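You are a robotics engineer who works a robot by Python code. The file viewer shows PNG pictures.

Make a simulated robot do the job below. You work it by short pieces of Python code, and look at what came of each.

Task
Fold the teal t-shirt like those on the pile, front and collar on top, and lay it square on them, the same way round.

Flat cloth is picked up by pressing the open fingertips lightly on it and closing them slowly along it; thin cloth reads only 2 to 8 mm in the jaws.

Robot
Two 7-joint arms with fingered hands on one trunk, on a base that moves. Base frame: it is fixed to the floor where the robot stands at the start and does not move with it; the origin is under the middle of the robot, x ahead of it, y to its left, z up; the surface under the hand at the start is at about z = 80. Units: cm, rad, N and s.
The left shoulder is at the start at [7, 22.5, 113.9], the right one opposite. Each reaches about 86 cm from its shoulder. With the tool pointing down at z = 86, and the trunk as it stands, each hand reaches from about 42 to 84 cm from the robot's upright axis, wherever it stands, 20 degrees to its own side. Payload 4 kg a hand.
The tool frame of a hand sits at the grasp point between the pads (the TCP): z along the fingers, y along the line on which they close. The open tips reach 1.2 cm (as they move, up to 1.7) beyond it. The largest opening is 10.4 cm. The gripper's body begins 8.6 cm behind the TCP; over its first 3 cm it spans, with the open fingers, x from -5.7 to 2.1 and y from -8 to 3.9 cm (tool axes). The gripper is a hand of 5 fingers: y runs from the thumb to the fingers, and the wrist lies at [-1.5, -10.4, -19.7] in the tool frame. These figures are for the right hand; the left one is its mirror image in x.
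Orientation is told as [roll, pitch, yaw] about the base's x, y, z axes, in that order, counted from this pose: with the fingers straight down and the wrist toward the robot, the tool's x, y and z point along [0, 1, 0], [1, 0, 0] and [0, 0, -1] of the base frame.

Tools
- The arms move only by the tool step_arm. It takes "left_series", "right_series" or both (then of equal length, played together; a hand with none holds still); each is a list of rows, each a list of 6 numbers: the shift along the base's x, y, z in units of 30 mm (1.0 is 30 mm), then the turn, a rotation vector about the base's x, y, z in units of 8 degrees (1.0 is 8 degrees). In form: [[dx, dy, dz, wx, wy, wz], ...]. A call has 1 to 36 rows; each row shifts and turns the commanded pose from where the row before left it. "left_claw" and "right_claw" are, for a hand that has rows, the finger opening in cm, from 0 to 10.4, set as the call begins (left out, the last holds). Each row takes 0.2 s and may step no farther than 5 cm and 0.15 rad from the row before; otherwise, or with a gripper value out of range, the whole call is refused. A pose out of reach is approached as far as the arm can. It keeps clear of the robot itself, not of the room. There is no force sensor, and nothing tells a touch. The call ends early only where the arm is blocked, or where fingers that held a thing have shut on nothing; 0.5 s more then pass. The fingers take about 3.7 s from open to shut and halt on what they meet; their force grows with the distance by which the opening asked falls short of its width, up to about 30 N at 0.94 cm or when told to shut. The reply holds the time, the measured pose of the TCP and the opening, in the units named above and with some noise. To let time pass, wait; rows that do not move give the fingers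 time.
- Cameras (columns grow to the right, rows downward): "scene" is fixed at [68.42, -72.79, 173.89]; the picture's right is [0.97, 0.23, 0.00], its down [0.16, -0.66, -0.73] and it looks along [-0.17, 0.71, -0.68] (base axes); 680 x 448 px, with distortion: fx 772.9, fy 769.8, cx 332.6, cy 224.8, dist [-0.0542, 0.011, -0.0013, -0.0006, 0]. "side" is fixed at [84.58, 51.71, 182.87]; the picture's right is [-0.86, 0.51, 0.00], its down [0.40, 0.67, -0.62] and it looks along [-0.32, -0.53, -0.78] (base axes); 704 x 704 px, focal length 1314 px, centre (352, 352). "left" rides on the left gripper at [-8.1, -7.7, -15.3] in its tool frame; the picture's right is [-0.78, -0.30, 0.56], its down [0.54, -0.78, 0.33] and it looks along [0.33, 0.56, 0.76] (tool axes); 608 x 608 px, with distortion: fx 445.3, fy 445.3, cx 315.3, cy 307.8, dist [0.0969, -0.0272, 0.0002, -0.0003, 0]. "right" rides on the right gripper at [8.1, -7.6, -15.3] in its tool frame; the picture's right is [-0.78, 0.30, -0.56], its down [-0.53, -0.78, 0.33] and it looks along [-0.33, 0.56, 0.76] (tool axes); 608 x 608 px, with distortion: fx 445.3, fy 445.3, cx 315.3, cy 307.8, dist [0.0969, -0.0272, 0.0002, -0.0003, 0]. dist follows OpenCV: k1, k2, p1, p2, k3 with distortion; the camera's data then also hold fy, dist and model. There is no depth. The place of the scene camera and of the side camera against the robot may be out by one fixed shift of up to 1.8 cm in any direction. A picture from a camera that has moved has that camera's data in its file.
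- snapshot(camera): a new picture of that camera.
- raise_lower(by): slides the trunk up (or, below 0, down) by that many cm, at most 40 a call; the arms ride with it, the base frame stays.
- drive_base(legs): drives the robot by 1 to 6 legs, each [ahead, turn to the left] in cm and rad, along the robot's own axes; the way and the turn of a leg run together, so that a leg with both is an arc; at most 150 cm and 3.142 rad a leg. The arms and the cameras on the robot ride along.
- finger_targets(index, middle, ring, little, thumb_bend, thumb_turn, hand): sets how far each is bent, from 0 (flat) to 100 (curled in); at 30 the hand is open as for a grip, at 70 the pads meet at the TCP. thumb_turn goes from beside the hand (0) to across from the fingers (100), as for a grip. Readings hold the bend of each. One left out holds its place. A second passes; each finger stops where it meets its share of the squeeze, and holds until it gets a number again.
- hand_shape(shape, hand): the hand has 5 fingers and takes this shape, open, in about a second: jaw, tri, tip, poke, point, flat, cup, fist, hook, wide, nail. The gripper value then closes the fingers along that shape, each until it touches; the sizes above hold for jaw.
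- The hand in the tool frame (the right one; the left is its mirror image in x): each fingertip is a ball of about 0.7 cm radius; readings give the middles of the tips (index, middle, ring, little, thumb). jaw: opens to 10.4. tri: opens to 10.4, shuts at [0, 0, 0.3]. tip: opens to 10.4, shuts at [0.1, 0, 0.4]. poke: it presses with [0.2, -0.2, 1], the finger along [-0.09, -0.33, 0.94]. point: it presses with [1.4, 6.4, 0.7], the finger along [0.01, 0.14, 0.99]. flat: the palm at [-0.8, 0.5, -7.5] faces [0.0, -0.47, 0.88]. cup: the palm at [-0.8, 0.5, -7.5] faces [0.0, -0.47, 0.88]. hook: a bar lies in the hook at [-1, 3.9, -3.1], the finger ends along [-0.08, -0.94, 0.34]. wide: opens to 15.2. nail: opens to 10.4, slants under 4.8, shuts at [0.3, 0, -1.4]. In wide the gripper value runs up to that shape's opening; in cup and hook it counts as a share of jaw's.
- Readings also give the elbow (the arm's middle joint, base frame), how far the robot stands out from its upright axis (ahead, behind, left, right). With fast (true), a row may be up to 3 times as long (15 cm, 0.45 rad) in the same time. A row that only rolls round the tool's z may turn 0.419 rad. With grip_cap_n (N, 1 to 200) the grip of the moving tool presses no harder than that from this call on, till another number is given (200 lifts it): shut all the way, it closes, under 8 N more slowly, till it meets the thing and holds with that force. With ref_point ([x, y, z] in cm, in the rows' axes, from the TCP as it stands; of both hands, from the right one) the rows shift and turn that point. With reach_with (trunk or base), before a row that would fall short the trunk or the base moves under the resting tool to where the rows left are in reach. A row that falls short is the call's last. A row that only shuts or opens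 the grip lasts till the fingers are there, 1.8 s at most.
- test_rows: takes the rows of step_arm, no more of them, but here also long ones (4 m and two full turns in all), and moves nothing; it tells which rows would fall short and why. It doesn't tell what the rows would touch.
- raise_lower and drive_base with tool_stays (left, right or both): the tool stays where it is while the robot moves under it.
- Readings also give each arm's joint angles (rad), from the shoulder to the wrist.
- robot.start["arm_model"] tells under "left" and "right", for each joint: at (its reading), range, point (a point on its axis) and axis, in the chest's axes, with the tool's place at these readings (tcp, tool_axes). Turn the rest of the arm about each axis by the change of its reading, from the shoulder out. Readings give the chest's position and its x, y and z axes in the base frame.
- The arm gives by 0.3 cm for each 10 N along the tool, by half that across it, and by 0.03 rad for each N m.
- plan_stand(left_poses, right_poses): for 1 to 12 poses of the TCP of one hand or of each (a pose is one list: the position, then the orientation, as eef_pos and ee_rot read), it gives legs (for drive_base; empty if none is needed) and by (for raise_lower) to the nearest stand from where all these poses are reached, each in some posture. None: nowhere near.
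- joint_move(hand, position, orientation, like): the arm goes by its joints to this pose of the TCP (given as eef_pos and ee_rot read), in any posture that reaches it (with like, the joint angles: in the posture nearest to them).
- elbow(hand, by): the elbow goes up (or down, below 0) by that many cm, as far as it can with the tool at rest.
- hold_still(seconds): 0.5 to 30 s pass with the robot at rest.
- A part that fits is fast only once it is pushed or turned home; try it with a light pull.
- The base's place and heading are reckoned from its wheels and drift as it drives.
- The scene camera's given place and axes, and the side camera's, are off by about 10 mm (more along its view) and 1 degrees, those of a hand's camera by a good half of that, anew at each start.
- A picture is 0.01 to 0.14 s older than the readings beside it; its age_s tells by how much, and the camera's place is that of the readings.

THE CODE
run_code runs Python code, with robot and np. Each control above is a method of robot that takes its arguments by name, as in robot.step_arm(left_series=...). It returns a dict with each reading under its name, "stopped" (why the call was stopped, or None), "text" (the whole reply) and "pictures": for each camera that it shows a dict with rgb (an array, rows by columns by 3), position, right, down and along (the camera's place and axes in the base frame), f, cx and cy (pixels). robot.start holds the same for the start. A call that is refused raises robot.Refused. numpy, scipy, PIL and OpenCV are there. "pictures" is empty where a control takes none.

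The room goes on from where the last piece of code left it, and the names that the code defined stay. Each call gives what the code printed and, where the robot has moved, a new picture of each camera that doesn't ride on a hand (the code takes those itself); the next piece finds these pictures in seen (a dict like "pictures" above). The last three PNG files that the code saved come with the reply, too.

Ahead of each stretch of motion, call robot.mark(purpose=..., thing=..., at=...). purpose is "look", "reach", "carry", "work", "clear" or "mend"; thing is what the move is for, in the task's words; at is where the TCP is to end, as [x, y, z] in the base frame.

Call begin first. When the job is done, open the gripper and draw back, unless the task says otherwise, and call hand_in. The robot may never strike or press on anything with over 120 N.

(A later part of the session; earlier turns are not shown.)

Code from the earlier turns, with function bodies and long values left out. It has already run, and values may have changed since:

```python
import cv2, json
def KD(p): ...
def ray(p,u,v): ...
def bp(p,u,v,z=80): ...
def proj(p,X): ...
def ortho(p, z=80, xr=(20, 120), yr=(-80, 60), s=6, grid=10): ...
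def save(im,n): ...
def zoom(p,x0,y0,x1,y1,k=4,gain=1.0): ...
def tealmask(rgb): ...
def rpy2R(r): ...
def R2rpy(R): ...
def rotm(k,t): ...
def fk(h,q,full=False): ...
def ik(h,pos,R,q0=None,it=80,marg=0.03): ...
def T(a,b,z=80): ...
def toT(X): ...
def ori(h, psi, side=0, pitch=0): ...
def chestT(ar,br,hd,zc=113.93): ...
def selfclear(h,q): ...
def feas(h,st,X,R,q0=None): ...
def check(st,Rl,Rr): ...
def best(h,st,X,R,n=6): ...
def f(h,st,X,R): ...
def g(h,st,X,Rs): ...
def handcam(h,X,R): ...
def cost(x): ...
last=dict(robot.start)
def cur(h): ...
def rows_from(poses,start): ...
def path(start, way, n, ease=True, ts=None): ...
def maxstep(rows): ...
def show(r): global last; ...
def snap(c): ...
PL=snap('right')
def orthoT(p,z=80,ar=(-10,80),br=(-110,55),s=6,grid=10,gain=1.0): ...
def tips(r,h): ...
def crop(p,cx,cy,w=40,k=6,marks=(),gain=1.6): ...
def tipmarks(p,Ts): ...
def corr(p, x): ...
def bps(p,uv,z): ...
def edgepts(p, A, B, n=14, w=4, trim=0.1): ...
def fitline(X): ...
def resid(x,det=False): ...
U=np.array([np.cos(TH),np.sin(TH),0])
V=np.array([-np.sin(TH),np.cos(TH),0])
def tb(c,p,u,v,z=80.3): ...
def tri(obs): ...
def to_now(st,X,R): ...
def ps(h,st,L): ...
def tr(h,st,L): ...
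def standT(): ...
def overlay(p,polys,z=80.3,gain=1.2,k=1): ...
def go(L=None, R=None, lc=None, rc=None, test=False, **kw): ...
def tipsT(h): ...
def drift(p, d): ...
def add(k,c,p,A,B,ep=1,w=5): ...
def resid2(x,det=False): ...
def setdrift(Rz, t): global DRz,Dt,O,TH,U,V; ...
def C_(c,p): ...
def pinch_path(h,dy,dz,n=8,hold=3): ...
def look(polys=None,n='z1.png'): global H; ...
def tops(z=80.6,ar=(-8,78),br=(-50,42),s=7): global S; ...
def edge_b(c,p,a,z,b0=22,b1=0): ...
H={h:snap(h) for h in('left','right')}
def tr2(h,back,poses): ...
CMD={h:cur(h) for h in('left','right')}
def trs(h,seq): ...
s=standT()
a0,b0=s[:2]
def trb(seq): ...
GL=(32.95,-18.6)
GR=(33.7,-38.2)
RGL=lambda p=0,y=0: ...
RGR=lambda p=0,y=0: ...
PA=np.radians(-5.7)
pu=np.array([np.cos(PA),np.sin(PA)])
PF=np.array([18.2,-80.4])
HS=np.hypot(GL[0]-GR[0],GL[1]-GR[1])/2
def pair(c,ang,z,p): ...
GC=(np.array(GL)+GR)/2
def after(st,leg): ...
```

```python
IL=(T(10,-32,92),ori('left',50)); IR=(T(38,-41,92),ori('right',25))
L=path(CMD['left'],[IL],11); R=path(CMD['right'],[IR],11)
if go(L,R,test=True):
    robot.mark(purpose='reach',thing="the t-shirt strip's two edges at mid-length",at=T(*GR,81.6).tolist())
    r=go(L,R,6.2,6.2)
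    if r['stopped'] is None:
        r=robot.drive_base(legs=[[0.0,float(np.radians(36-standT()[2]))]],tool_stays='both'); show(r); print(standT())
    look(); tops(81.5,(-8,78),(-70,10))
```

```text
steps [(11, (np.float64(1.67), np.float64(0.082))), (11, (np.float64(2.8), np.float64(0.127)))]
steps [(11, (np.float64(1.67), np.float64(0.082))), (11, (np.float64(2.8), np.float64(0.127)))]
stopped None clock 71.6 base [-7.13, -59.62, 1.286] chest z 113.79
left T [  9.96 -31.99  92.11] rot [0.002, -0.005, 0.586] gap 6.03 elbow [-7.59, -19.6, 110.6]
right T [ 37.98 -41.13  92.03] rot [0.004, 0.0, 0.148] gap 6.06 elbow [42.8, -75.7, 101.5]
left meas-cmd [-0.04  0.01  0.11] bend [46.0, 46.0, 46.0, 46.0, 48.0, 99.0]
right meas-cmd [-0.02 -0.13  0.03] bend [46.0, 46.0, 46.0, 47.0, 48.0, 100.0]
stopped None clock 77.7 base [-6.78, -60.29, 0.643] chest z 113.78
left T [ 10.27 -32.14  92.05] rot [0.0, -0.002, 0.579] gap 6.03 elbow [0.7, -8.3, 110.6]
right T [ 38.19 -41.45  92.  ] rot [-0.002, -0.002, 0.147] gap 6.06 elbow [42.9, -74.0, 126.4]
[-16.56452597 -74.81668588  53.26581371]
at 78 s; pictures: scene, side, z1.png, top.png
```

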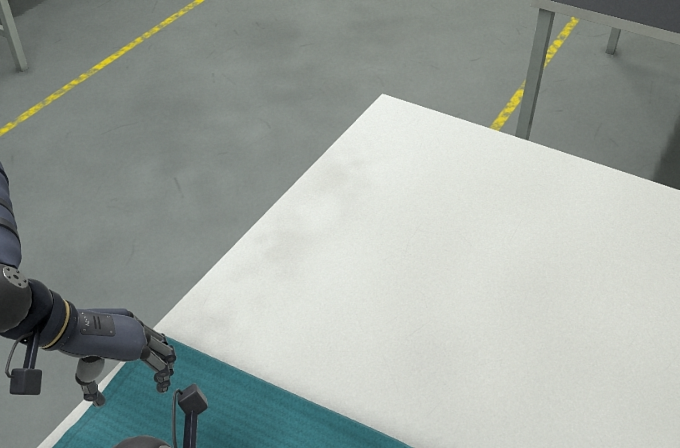

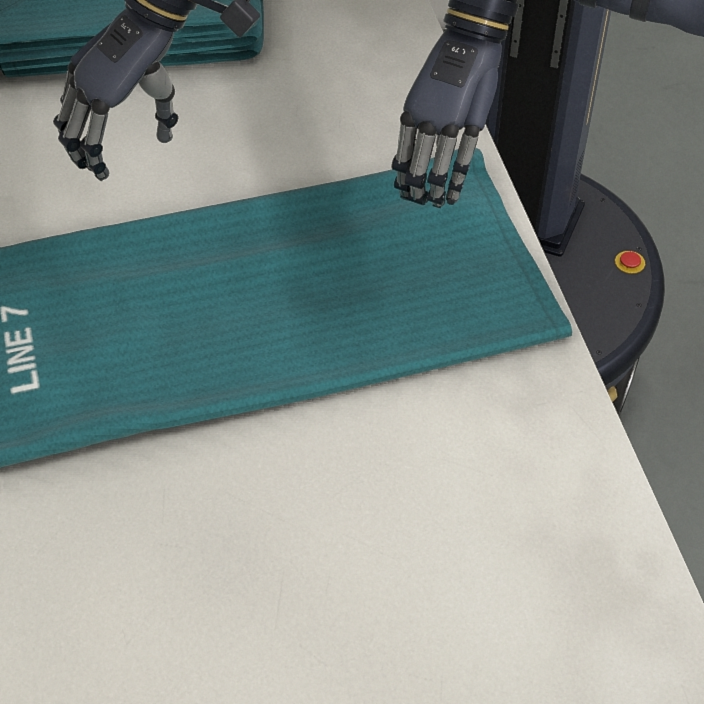

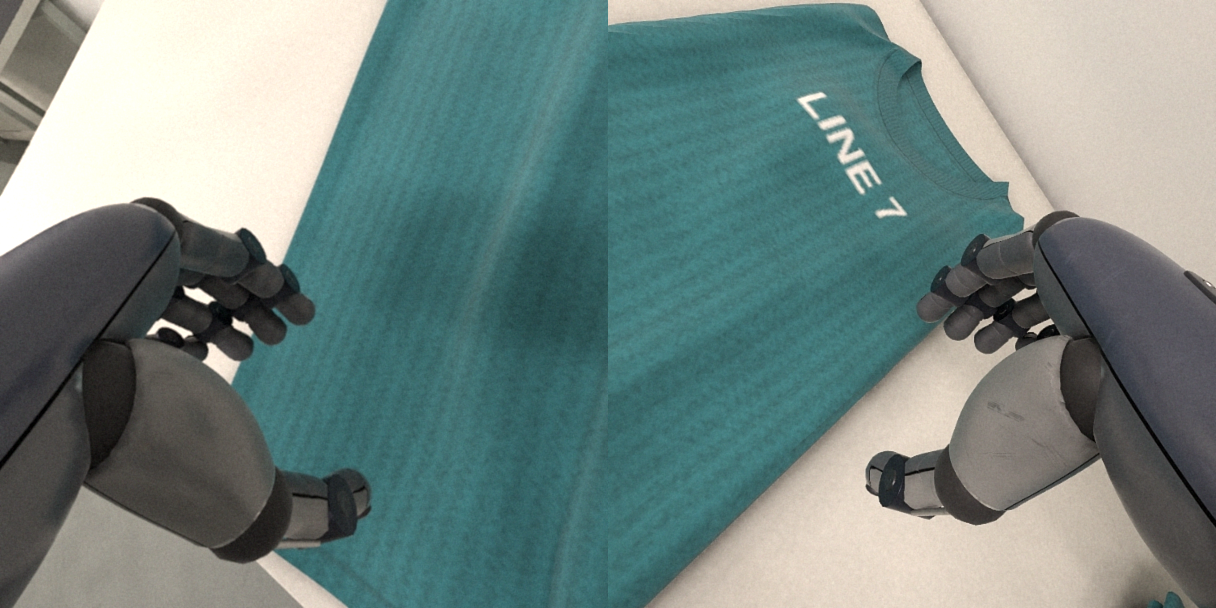

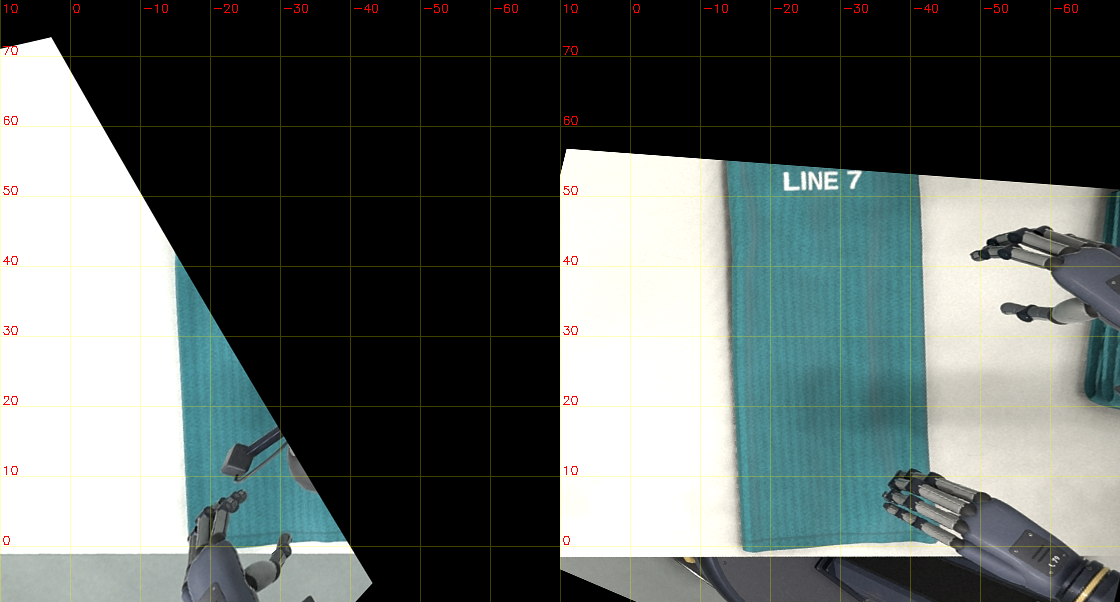

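```python
print(r['text'])
s=standT(); a0,b0=s[:2]; CMD={h:cur(h) for h in('left','right')}
sp=tuple(s)
print(trb([(sp,*pair(GC,2.2,z,p)) for z,p in ((87,0),(81.5,0),(100,8),(119,20))]))
for th in (45,40,36):
    sp2=(a0,b0,th); print(th,trb([(sp2,*pair(GC,2.2,z,p)) for z,p in ((87,0),(81.5,0),(100,8),(119,20))]))
```

```text
clock: 77.7
left_eef_pos: [31.03, -26.94, 92.05]
left_ee_rot: [0.0, -0.002, 0.579]
left_finger_gap: 6.03
left_shape: jaw
left_bend: [46.0, 46.0, 46.0, 46.0, 48.0, 99.0]
left_fingertips: [[-0.61, 3.82, 0.41], [1.13, 3.79, 0.4], [2.78, 3.8, 0.15], [4.33, 4.09, -1.22], [0.02, -3.98, 0.38]]
left_joint angles: [1.459, 0.506, -1.518, 2.054, 0.84, -1.552, 1.473]
left_elbow: [0.7, -8.3, 110.6]
right_eef_pos: [55.17, -43.77, 92.0]
right_ee_rot: [-0.002, -0.002, 0.147]
right_finger_gap: 6.06
right_shape: jaw
right_bend: [46.0, 46.0, 46.0, 47.0, 48.0, 100.0]
right_fingertips: [[0.58, 3.8, 0.34], [-1.04, 3.8, 0.38], [-2.82, 3.84, -0.01], [-4.25, 4.04, -1.2], [-0.07, -3.84, 0.28]]
right_joint angles: [-1.037, 2.499, 0.773, 1.827, 1.169, -1.079, 1.789]
right_elbow: [42.9, -74.0, 126.4]
trunk travel left (down, up): [-63.3, 30.7]
robot x, y, heading: [-6.78, -60.29, 0.643]
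stands out: [65.0, 27.0, 43.0, 49.0]
chest position: [-6.72, -59.7, 113.78]
chest axes: [[0.8013, 0.5983, -0.0001], [-0.5983, 0.8013, 0.0], [0.0001, 0.0, 1.0]]
cut short: leg 1
left hand would fall short: row 1, 2, 3, 4 (row 1: the arm is stretched; short by 2.4 cm and 0.087 rad; the last pose is in reach with the trunk moved by 5.0 cm; with reach_with the robot looks for a place from | right hand would fall short: row 1, 2, 3, 4 (row 1: joint 1, 2 at its end (1 is at the shoulder); short by 4.3 cm and 0.175 rad; another posture of the arm reaches the last pose; with reach_with the robot looks
45 left hand would fall short: row 2 (row 2: the arm is stretched; short by 2.7 cm and 0.0 rad; another posture of the arm reaches the last pose; with reach_with the robot looks for a place from which the rows are | right hand would fall short: row 1, 2, 3, 4 (row 1: joint 1, 2 at its end (1 is at the shoulder); short by 11.5 cm and 0.157 rad; another posture of the arm reaches the last pose; with reach_with the robot look
40 right hand would fall short: row 1, 2, 3, 4 (row 1: joint 1, 2 at its end (1 is at the shoulder); short by 16.4 cm and 0.105 rad; another posture of the arm reaches the last pose; with reach_with the robot look
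36 right hand would fall short: row 1, 2, 3, 4 (row 1: joint 1, 2 at its end (1 is at the shoulder); short by 20.4 cm and 0.087 rad; another posture of the arm reaches the last pose; with reach_with the robot look
at 78 s; pictures: scene, side
```

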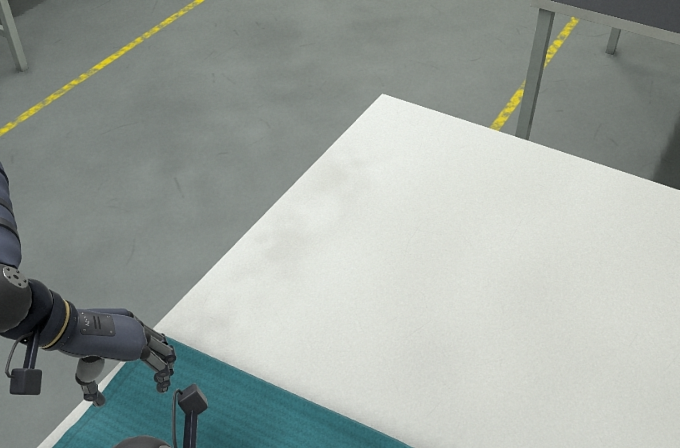

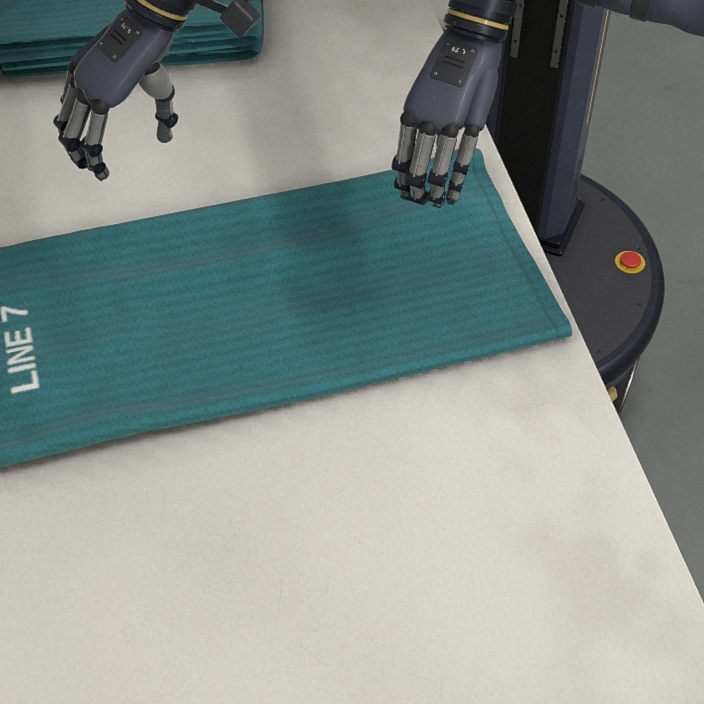

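```python
def chest_now(): return np.array(last['chest position']), np.array(last['chest axes']).T
Cn,Rn=chest_now(); qn=np.array(last['right_joint angles'])
print(toT(Cn+Rn@fk('right',qn)[0]))
for Xt,Rt in [(T(35,-40,95),RGR()),(T(36,-42,100),RGR())]:
  for q0 in ([1.5,0.9,-1.2,1.8,1.2,-1.5,1.5],[1.8,0.7,-1.8,1.8,1.2,-1.3,1.7]):
    q1,e=ik('right',Rn.T@(Xt-Cn),Rn.T@Rt,q0,marg=0.1); print(q1.round(2),round(e,2))
    for t in np.linspace(0,1,7):
        p,Rr,pts,_=fk('right',qn+(q1-qn)*t,True)
        print('   tcp',toT(Cn+Rn@p).round(0),'wrist',toT(Cn+Rn@pts[5]).round(0),'elbow',toT(Cn+Rn@pts[3]).round(0))
```

```text
[ 38.17915971 -41.47001458  92.02415627]
[ 1.48  0.7  -1.43  1.82  0.88 -1.8   1.86] 0.01
   tcp [ 38. -41.  92.] wrist [ 29. -47. 112.] elbow [ 35. -74. 126.]
   tcp [ 55. -58. 100.] wrist [ 41. -59. 118.] elbow [ 34. -87. 129.]
   tcp [ 59. -72.  99.] wrist [ 46. -70. 117.] elbow [ 33. -98. 124.]
   tcp [ 56. -73.  91.] wrist [ 47. -73. 111.] elbow [  33. -100.  114.]
   tcp [ 50. -64.  85.] wrist [ 44. -65. 107.] elbow [ 35. -95. 107.]
   tcp [ 42. -50.  87.] wrist [ 36. -53. 109.] elbow [ 37. -84. 105.]
   tcp [ 35. -40.  95.] wrist [ 25. -44. 115.] elbow [ 37. -73. 112.]
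[ 1.83  0.67 -1.88  1.82  1.1  -1.56  2.02] 0.0
   tcp [ 38. -41.  92.] wrist [ 29. -47. 112.] elbow [ 35. -74. 126.]
   tcp [ 55. -59. 100.] wrist [ 42. -60. 118.] elbow [ 34. -88. 130.]
   tcp [ 58. -72.  97.] wrist [ 47. -72. 116.] elbow [ 32. -99. 124.]
   tcp [ 54. -71.  88.] wrist [ 47. -73. 109.] elbow [  33. -100.  114.]
   tcp [ 46. -58.  84.] wrist [ 43. -63. 105.] elbow [ 36. -93. 108.]
   tcp [ 38. -46.  87.] wrist [ 34. -51. 109.] elbow [ 38. -82. 110.]
   tcp [ 35. -40.  95.] wrist [ 25. -44. 115.] elbow [ 37. -73. 120.]
[ 1.56  0.75 -1.38  1.85  0.96 -1.86  1.8 ] 0.0
   tcp [ 38. -41.  92.] wrist [ 29. -47. 112.] elbow [ 35. -74. 126.]
   tcp [ 54. -57. 101.] wrist [ 40. -59. 119.] elbow [ 34. -87. 129.]
   tcp [ 58. -71. 101.] wrist [ 45. -70. 119.] elbow [ 33. -98. 125.]
   tcp [ 56. -73.  94.] wrist [ 46. -73. 114.] elbow [  33. -101.  115.]
   tcp [ 50. -64.  89.] wrist [ 44. -66. 111.] elbow [ 35. -96. 108.]
   tcp [ 43. -51.  92.] wrist [ 37. -55. 113.] elbow [ 38. -85. 107.]
   tcp [ 36. -42. 100.] wrist [ 26. -46. 120.] elbow [ 38. -75. 114.]
[ 1.93  0.74 -1.85  1.85  1.17 -1.61  1.94] 0.0
   tcp [ 38. -41.  92.] wrist [ 29. -47. 112.] elbow [ 35. -74. 126.]
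   tcp [ 55. -58. 101.] wrist [ 41. -60. 119.] elbow [ 34. -88. 130.]
   tcp [ 58. -72.  99.] wrist [ 46. -72. 118.] elbow [ 32. -99. 125.]
   tcp [ 54. -71.  91.] wrist [ 46. -73. 112.] elbow [  33. -101.  115.]
   tcp [ 47. -59.  88.] wrist [ 43. -64. 109.] elbow [ 36. -94. 109.]
   tcp [ 39. -47.  92.] wrist [ 35. -53. 113.] elbow [ 38. -84. 112.]
   tcp [ 36. -42. 100.] wrist [ 26. -46. 120.] elbow [ 37. -75. 122.]
at 78 s; pictures: none, as the robot has not moved
```

```python
Xt,Rt=T(35.5,-41,100),RGR()
robot.mark(purpose='mend',thing="the right arm's posture, for the t-shirt strip's right edge",at=Xt.tolist())
try:
    r=robot.joint_move(hand='right',position=Xt.tolist(),orientation=R2rpy(Rt).tolist(),like=[1.75,0.74,-1.62,1.85,1.07,-1.72,1.87]); show(r); print(r['right_joint angles'], r['text'][-200:])
except robot.Refused as e: print('refused',e)
```

```text
stopped None clock 83.4 base [-6.78, -60.29, 0.645] chest z 113.77
left T [ 10.28 -32.16  92.06] rot [0.0, -0.002, 0.578] gap 6.03 elbow [0.7, -8.3, 110.6]
right T [ 35.55 -40.96 100.01] rot [0.086, 0.002, -0.18] gap 6.06 elbow [45.2, -74.6, 117.3]
[1.707, 0.73, -1.569, 1.824, 1.052, -1.765, 1.862]  heading: [-6.78, -60.29, 0.645]
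stands out: [63.0, 27.0, 43.0, 50.0]
chest position: [-6.71, -59.71, 113.77]
chest axes: [[0.8011, 0.5985, -0.0001], [-0.5985, 0.8011, 0.0002], [0.0002, -0.0001, 1.0]]
at 83 s; pictures: scene, side
```

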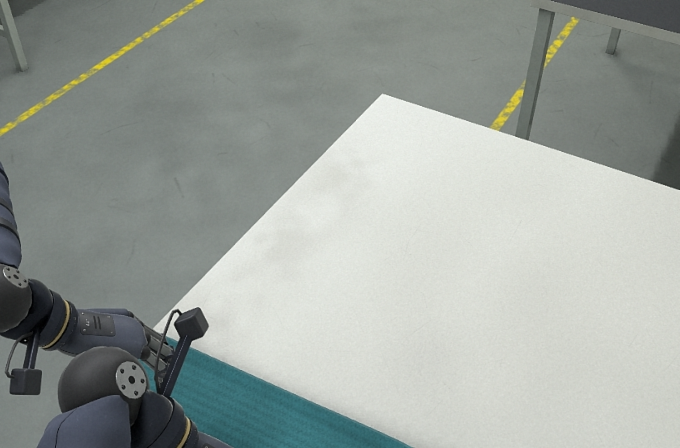

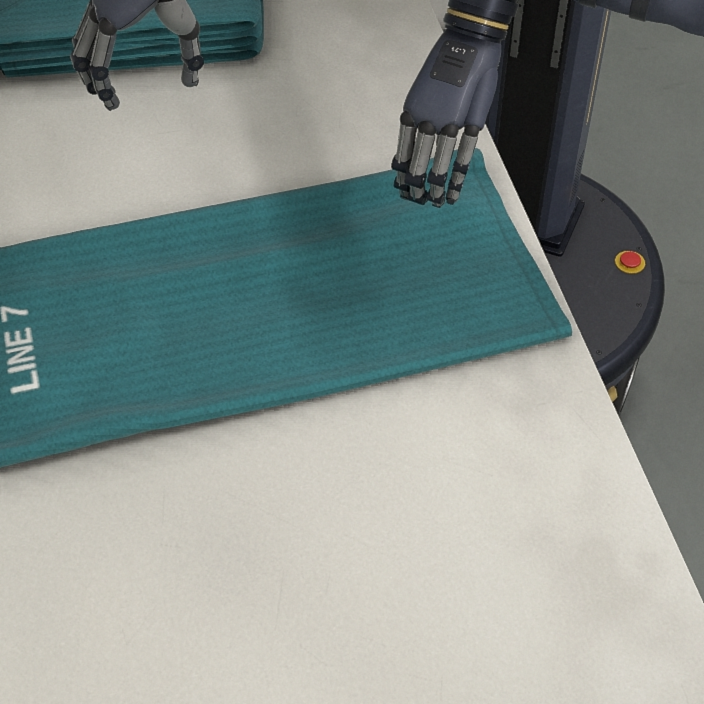

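```python
s=standT(); a0,b0=s[:2]; CMD={h:cur(h) for h in('left','right')}
good=None
for th in (36,33):
    sp=(a0,b0,th)
    seq=[((a0,b0,x),CMD['left'],CMD['right']) for x in ((s[2]+th)/2,th)]+[(sp,(T(22,-20,90),ori('left',20)),(T(34,-39,93),RGR()))]+[(sp,*pair(GC,2.2,z,p)) for z,p in ((86,0),(81.5,0),(100,8),(119,20))]
    t=trb(seq); print(th,t)
    if t.startswith('every') and good is None: good=th
if good:
    robot.mark(purpose='reach',thing="the t-shirt strip's two edges at mid-length",at=T(*GR,81.6).tolist())
    r=robot.drive_base(legs=[[0.0,float(np.radians(good-s[2]))]],tool_stays='both'); show(r); print(standT(),r['text'][-60:],r['right_joint angles'])
    look(); tops(81.5,(-8,78),(-70,10))
```

```text
36 every row is in reach
33 every row is in reach
stopped None clock 86.9 base [-6.67, -59.66, 0.331] chest z 113.76
left T [ 10.52 -32.34  92.03] rot [-0.005, -0.002, 0.571] gap 6.03 elbow [4.6, -5.5, 110.9]
right T [ 35.74 -41.24  99.98] rot [0.085, -0.002, -0.192] gap 6.06 elbow [39.8, -74.9, 117.8]
[-16.63714966 -74.18129167  35.3895305 ] -0.0003], [-0.3258, 0.9454, -0.0001], [0.0002, 0.0002, 1.0]] [1.695, 0.276, -1.564, 1.506, 1.035, -1.655, 1.742]
at 87 s; pictures: scene, side, z1.png, top.png
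```

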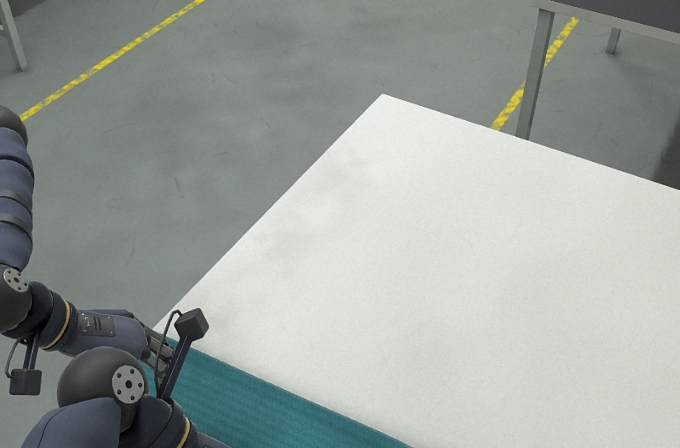

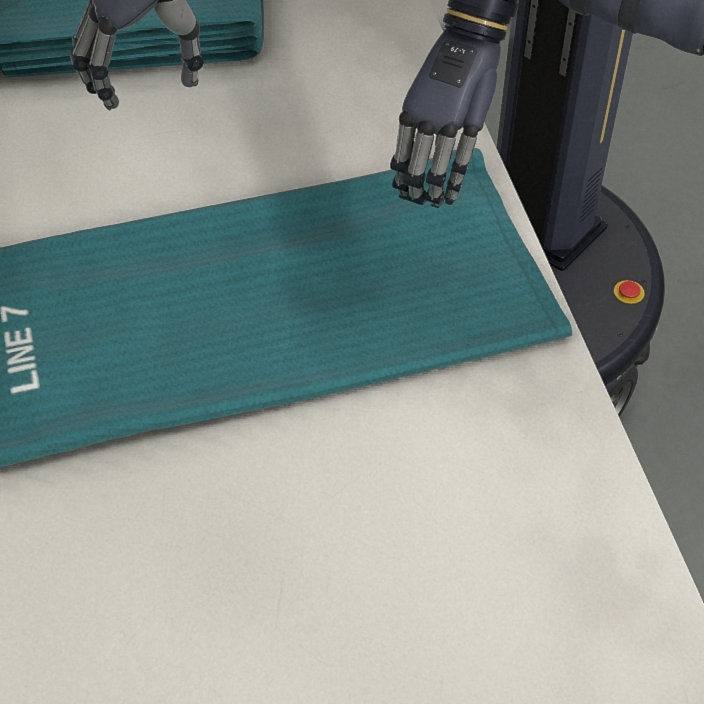

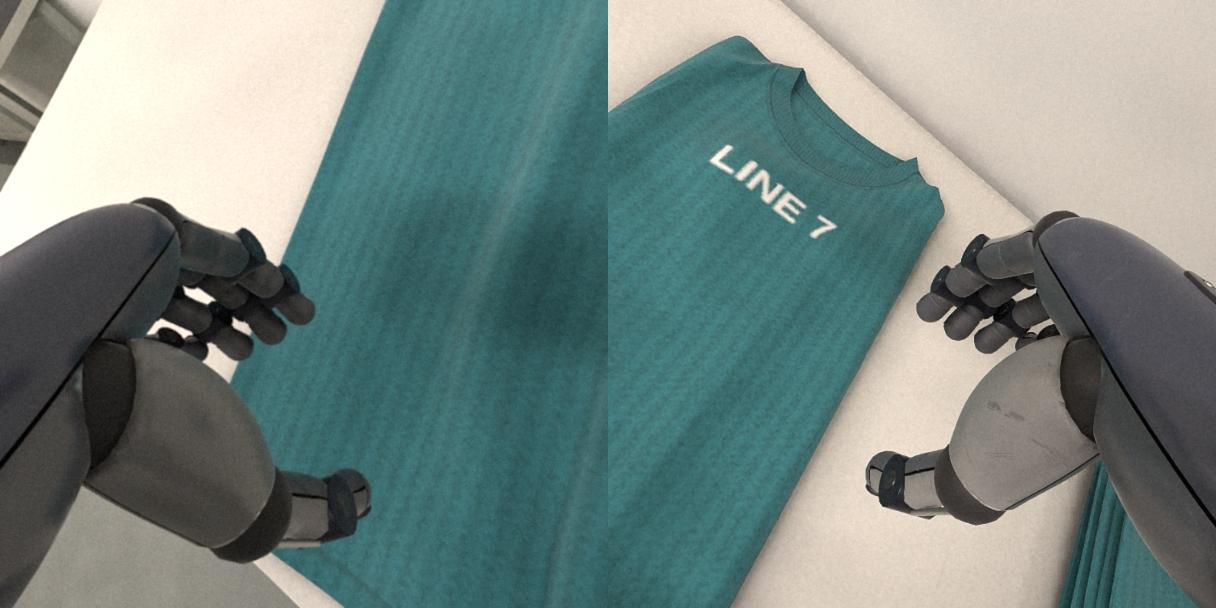

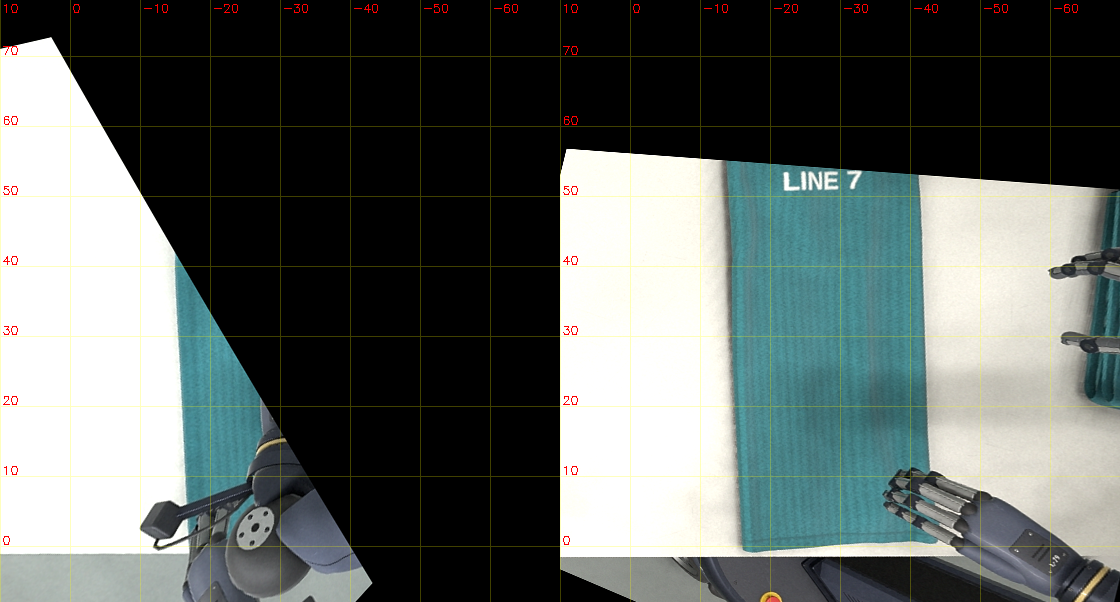

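```python
ims=[]; p=C_('side',S['side'])
for h,i in [('right',0),('right',4),('left',1),('left',3)]:
    m=tipmarks(p,tips(last,h)); ims.append(crop(p,m[i][0],m[i][1],30,6,m))
save(np.hstack(ims),'z2.png')
a=orthoT(C_('right',H['right']),81.7,(25,78),(-55,-8),12,5,1.3); b=orthoT(C_('left',H['left']),81.5,(-6,47),(-45,2),12,5,1.3)
save(np.hstack([a,b]),'z1.png')
print('front edge',tb('left',H['left'],262,565,80),tb('left',H['left'],300,605,80),'left edge',tb('left',H['left'],2,188,80),tb('left',H['left'],100,2,80))
print('far edge',tb('right',H['right'],177,2,80),tb('right',H['right'],420,215,80))
print('old far edge',tb('right',PL,142,1,80),tb('right',PL,268,56,80))
def textc(p):
    f_=p['rgb'].astype(float); m=tealmask(p['rgb']); mm=cv2.morphologyEx(m,cv2.MORPH_CLOSE,np.ones((21,21),np.uint8))
    w=(mm>0)&(m==0)&(f_.mean(2)>120); return w
for c,p in (('side',S['side']),('right',H['right'])):
    w=textc(p); ys,xs=np.nonzero(w)
    k=(xs<60)&(ys>290)&(ys<410) if c=='side' else (xs>90)&(xs<240)&(ys>135)&(ys<250)
    for z in (81.3,82,82.7):
        X=np.array([toT(x) for x in bps(C_(c,p),np.c_[xs[k],ys[k]],z)]); print(c,z,np.percentile(X[:,0],2).round(2),np.percentile(X[:,1],[1,99]).round(2))
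```

```text
front edge [ -1.4 -25.5  80. ] [ -1.5 -29.   80. ] left edge [18.8 58.4 80. ] [59.3 58.8 80. ]
far edge [ 76.7 -14.7  80. ] [ 76.4 -52.6  80. ]
old far edge [ 75.1 -82.   80. ] [  74.5 -111.    80. ]
side 81.3 50.89 [-33.02 -22.17]
side 82 50.81 [-32.38 -21.61]
side 82.7 50.73 [-31.75 -21.05]
right 81.3 51.7 [-33.35 -22.22]
right 82 51.21 [-33.39 -22.48]
right 82.7 50.72 [-33.42 -22.74]
at 87 s; pictures: z2.png, z1.png
```

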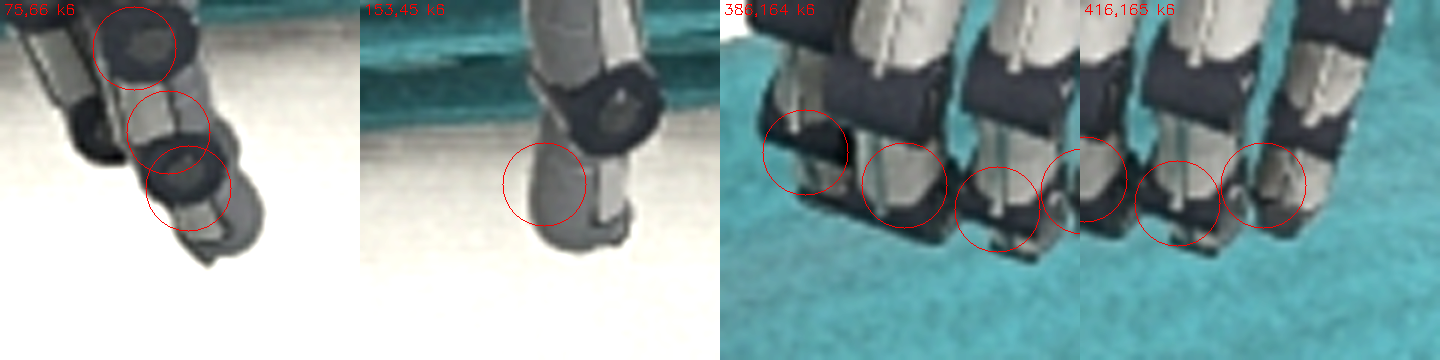

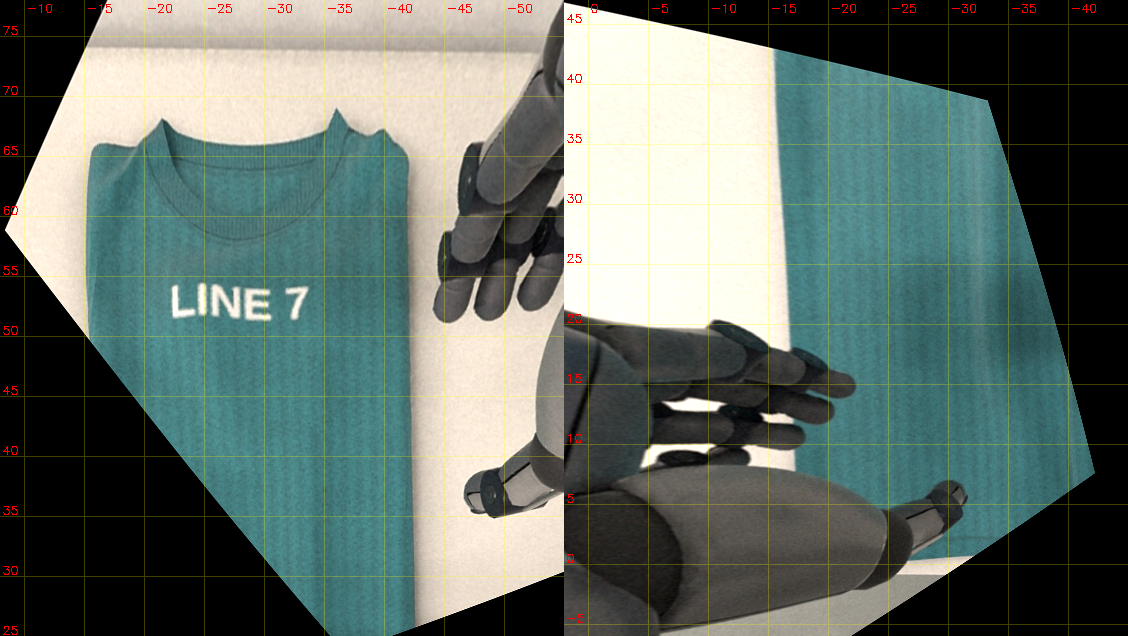

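```python
def shiftframe(da,db):
    global Dt
    dv=da*U+db*V; setdrift(DRz,Dt-DRz@dv)
shiftframe(0.65,-0.65)
CMD={h:cur(h) for h in('left','right')}
GL=(32.25,-18.7); GR=(33.0,-38.3); GC=(np.array(GL)+GR)/2; HS=np.hypot(GL[0]-GR[0],GL[1]-GR[1])/2
p1=pair(GC,2.2,85,0); p2=pair(GC,2.2,81.55,0)
L=path(CMD['left'],[(T(21,-20,90),ori('left',20,-3)),p1[0],p2[0]],18,ts=[0,1.2,2.4,3.3])
R=path(CMD['right'],[(T(33.5,-39.5,93),RGR()),p1[1],p2[1]],18,ts=[0,1.2,2.4,3.3])
if go(L,R,test=True):
    r=go(L,R)
    for h in('left','right'): print(tipsT(h))
    look()
```

```text
steps [(18, (np.float64(3.02), np.float64(0.093))), (18, (np.float64(1.7), np.float64(0.002)))]
steps [(18, (np.float64(3.02), np.float64(0.093))), (18, (np.float64(1.7), np.float64(0.002)))]
stopped None clock 90.9 base [-6.67, -59.66, 0.331] chest z 113.77
left T [ 32.22 -18.73  81.67] rot [-0.091, -0.002, -0.319] gap 6.06 elbow [16.6, -15.2, 105.1]
right T [ 33.   -38.26  81.63] rot [0.086, -0.002, -0.183] gap 6.06 elbow [39.0, -71.4, 108.3]
left meas-cmd [-0.03 -0.03  0.12] bend [46.0, 46.0, 46.0, 46.0, 48.0, 99.0]
right meas-cmd [0.   0.04 0.08] bend [46.0, 46.0, 46.0, 47.0, 48.0, 100.0]
[[ 36.01 -19.5   81.32]
 [ 36.04 -17.76  81.18]
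 [ 36.1  -16.1   81.28]
 [ 36.37 -14.53  82.52]
 [ 28.24 -18.61  81.28]]
[[ 36.72 -37.27  81.35]
 [ 36.89 -38.87  81.17]
 [ 37.06 -40.67  81.46]
 [ 37.47 -42.16  82.47]
 [ 29.19 -38.71  81.34]]
at 91 s; pictures: scene, side, z1.png
```

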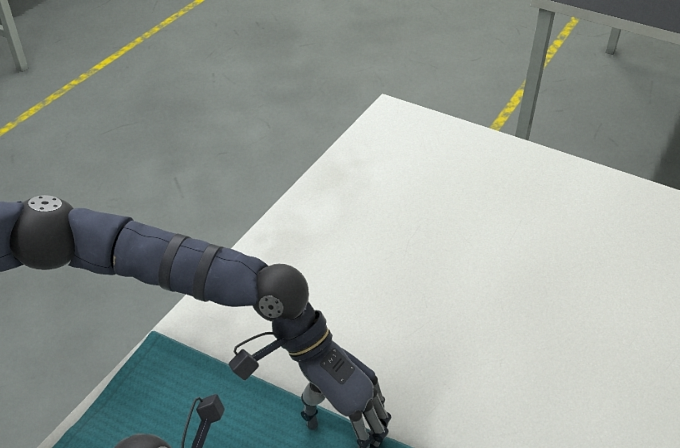

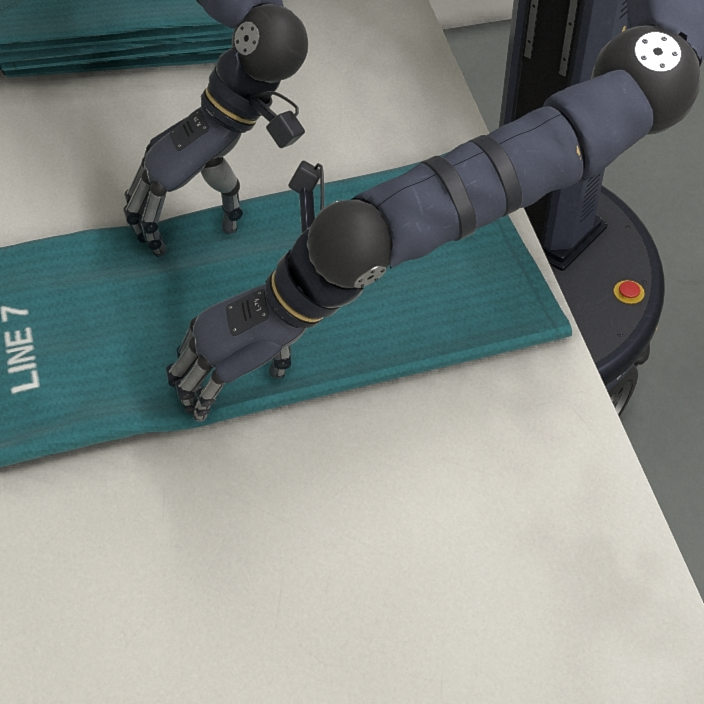

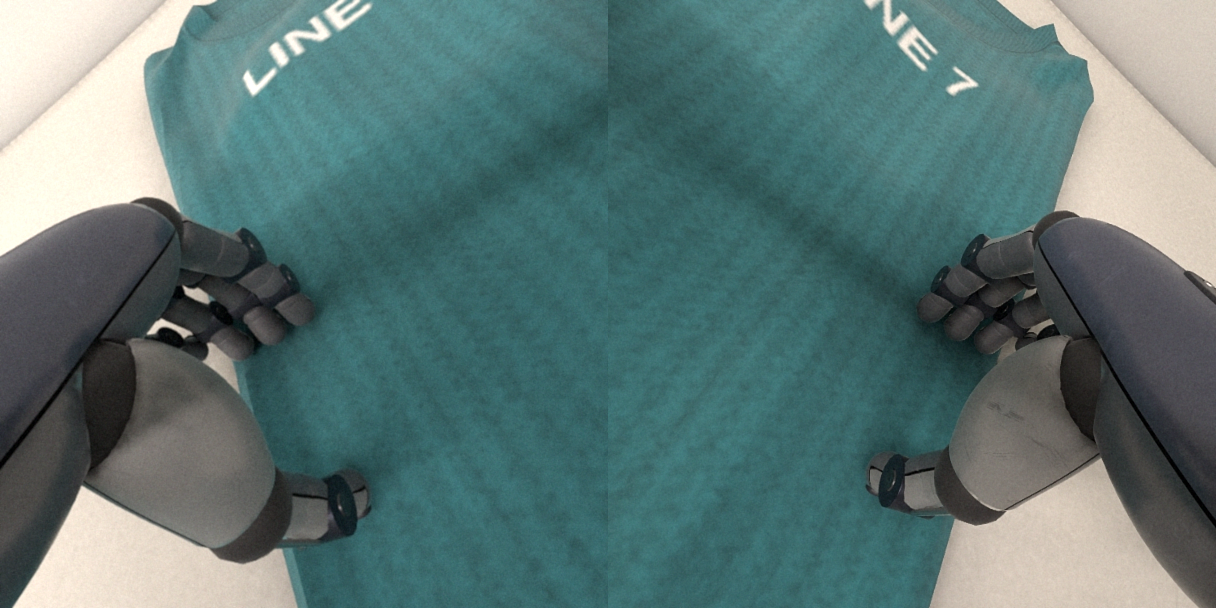

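```python
r=go(pinch_path('left',0,-0.15,8,5),pinch_path('right',0,-0.2,8,5),0,0)
for h in('left','right'): print(r[h+'_fingertips'],'\n',tipsT(h))
look(); S={c:snap(c) for c in('scene','side')}
save(zoom(S['side'],80,150,400,470,3,1.5),'z2.png')
```

```text
steps [(13, (np.float64(0.15), np.float64(0.0))), (13, (np.float64(0.2), np.float64(0.0)))]
stopped None clock 94.2 base [-6.67, -59.66, 0.331] chest z 113.76
left T [ 32.16 -18.74  81.69] rot [-0.091, -0.002, -0.319] gap 0.0 elbow [16.6, -15.3, 105.1]
right T [ 32.88 -38.26  81.62] rot [0.086, -0.002, -0.182] gap 0.0 elbow [39.0, -71.39, 108.2]
left meas-cmd [-0.09 -0.04  0.29] bend [69.0, 71.0, 71.0, 72.0, 67.0, 100.0]
right meas-cmd [-0.13  0.04  0.27] bend [70.0, 71.0, 72.0, 72.0, 66.0, 100.0]
[[-0.66, 0.34, 0.43], [0.89, 0.42, 0.37], [2.74, 0.13, 0.05], [4.11, 0.12, -1.17], [0.02, -1.53, 0.35]] 
 [[ 32.48 -19.45  81.32]
 [ 32.61 -17.91  81.24]
 [ 32.38 -16.03  81.39]
 [ 32.41 -14.55  82.48]
 [ 30.63 -18.71  81.34]]
[[0.55, 0.12, 0.45], [-1.04, 0.29, 0.41], [-2.81, -0.05, 0.03], [-4.3, 0.13, -1.26], [0.03, -1.47, 0.39]] 
 [[ 32.94 -37.66  81.22]
 [ 33.27 -39.22  81.12]
 [ 33.12 -41.04  81.35]
 [ 33.46 -42.61  82.51]
 [ 31.41 -38.35  81.23]]
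at 95 s; pictures: scene, side, z1.png, z2.png
```

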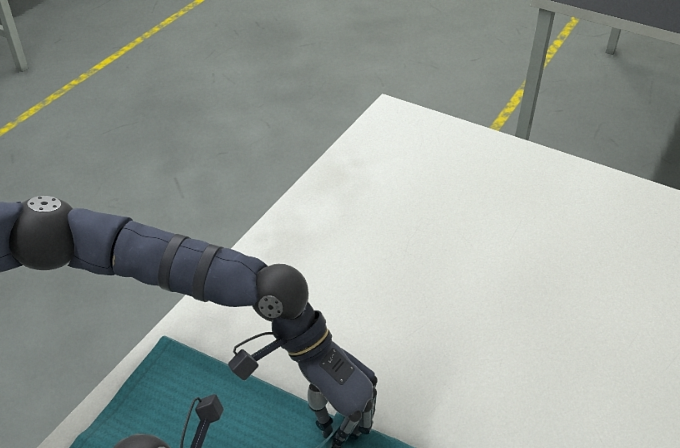

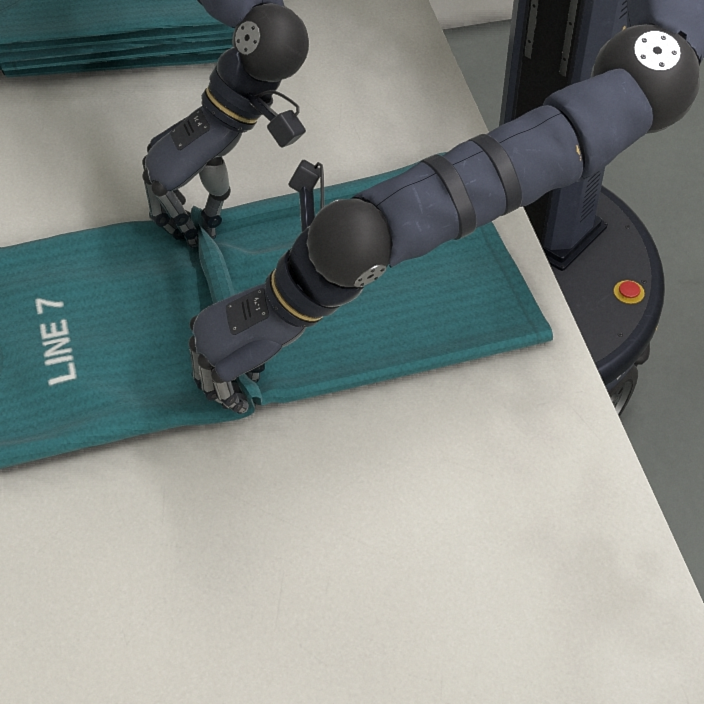

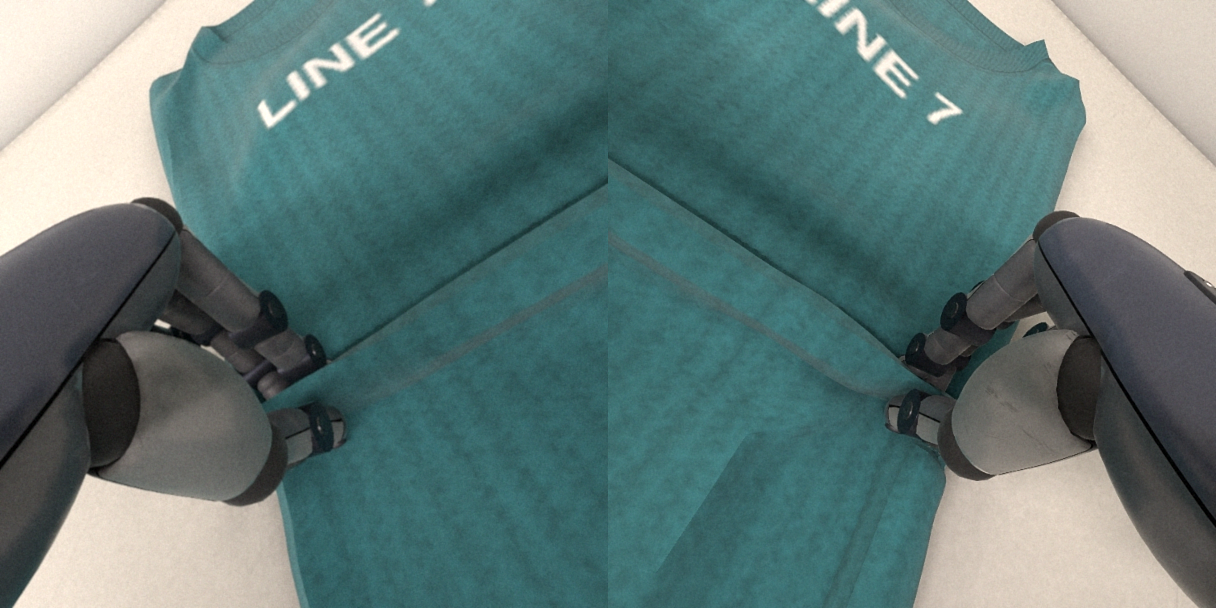

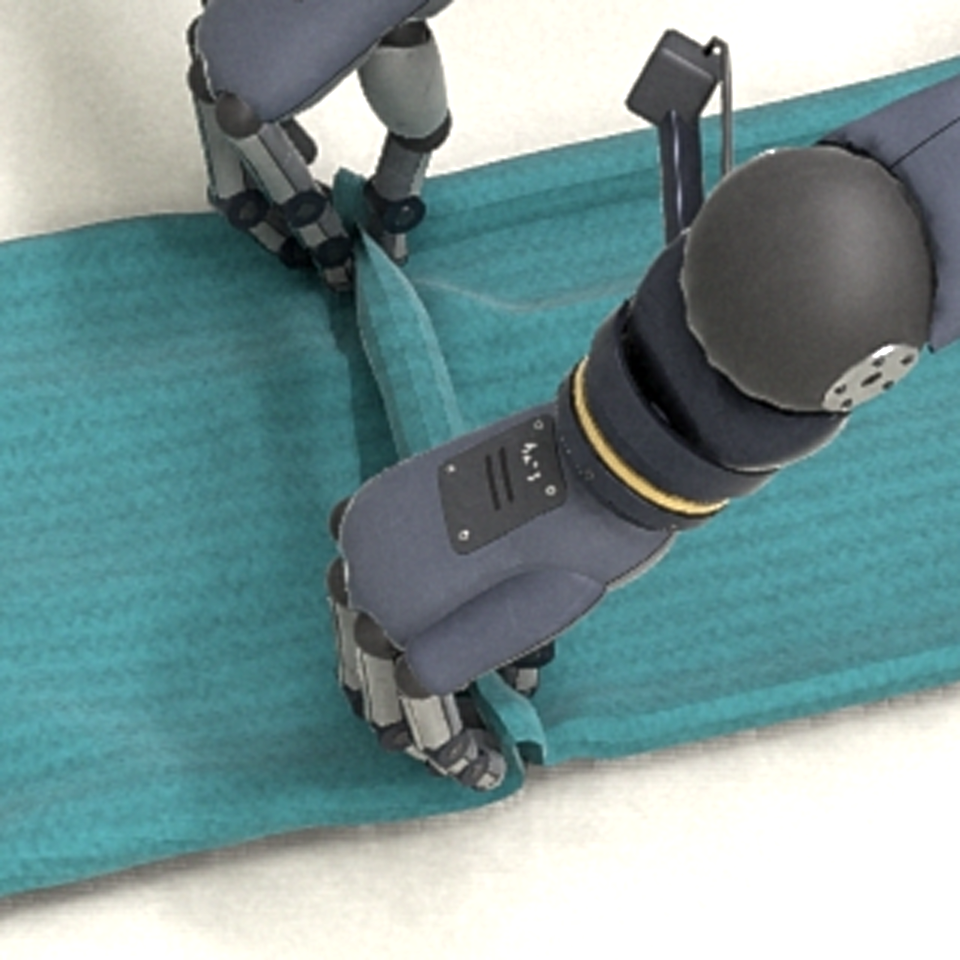

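```python
W_=[pair(GC,2.2,z,p) for z,p in ((86,0),(102,10),(121.5,25))]
L=path(CMD['left'],[w[0] for w in W_],26,ts=[0,1,3.6,7.2]); R=path(CMD['right'],[w[1] for w in W_],26,ts=[0,1,3.6,7.2])
if go(L,R,test=True):
    robot.mark(purpose='carry',thing="the folded teal t-shirt to the pile",at=pair(PF+pu*2.3,-5.7,87.6,50)[1][0].tolist())
    r=go(L,R); look()
```

```text
steps [(26, (np.float64(2.2), np.float64(0.025))), (26, (np.float64(2.19), np.float64(0.025)))]
steps [(26, (np.float64(2.2), np.float64(0.025))), (26, (np.float64(2.19), np.float64(0.025)))]
stopped None clock 100.7 base [-6.67, -59.66, 0.331] chest z 113.79
left T [ 32.26 -18.64 121.48] rot [-0.094, -0.433, -0.283] gap 0.0 elbow [13.3, -11.1, 119.6]
right T [ 32.99 -38.23 121.5 ] rot [0.096, -0.433, -0.222] gap 0.0 elbow [34.6, -70.2, 130.2]
left meas-cmd [ 0.02  0.06 -0.02] bend [68.0, 70.0, 71.0, 72.0, 68.0, 100.0]
right meas-cmd [-0.01  0.07  0.  ] bend [69.0, 70.0, 72.0, 72.0, 66.0, 100.0]
at 101 s; pictures: scene, side, z1.png
```

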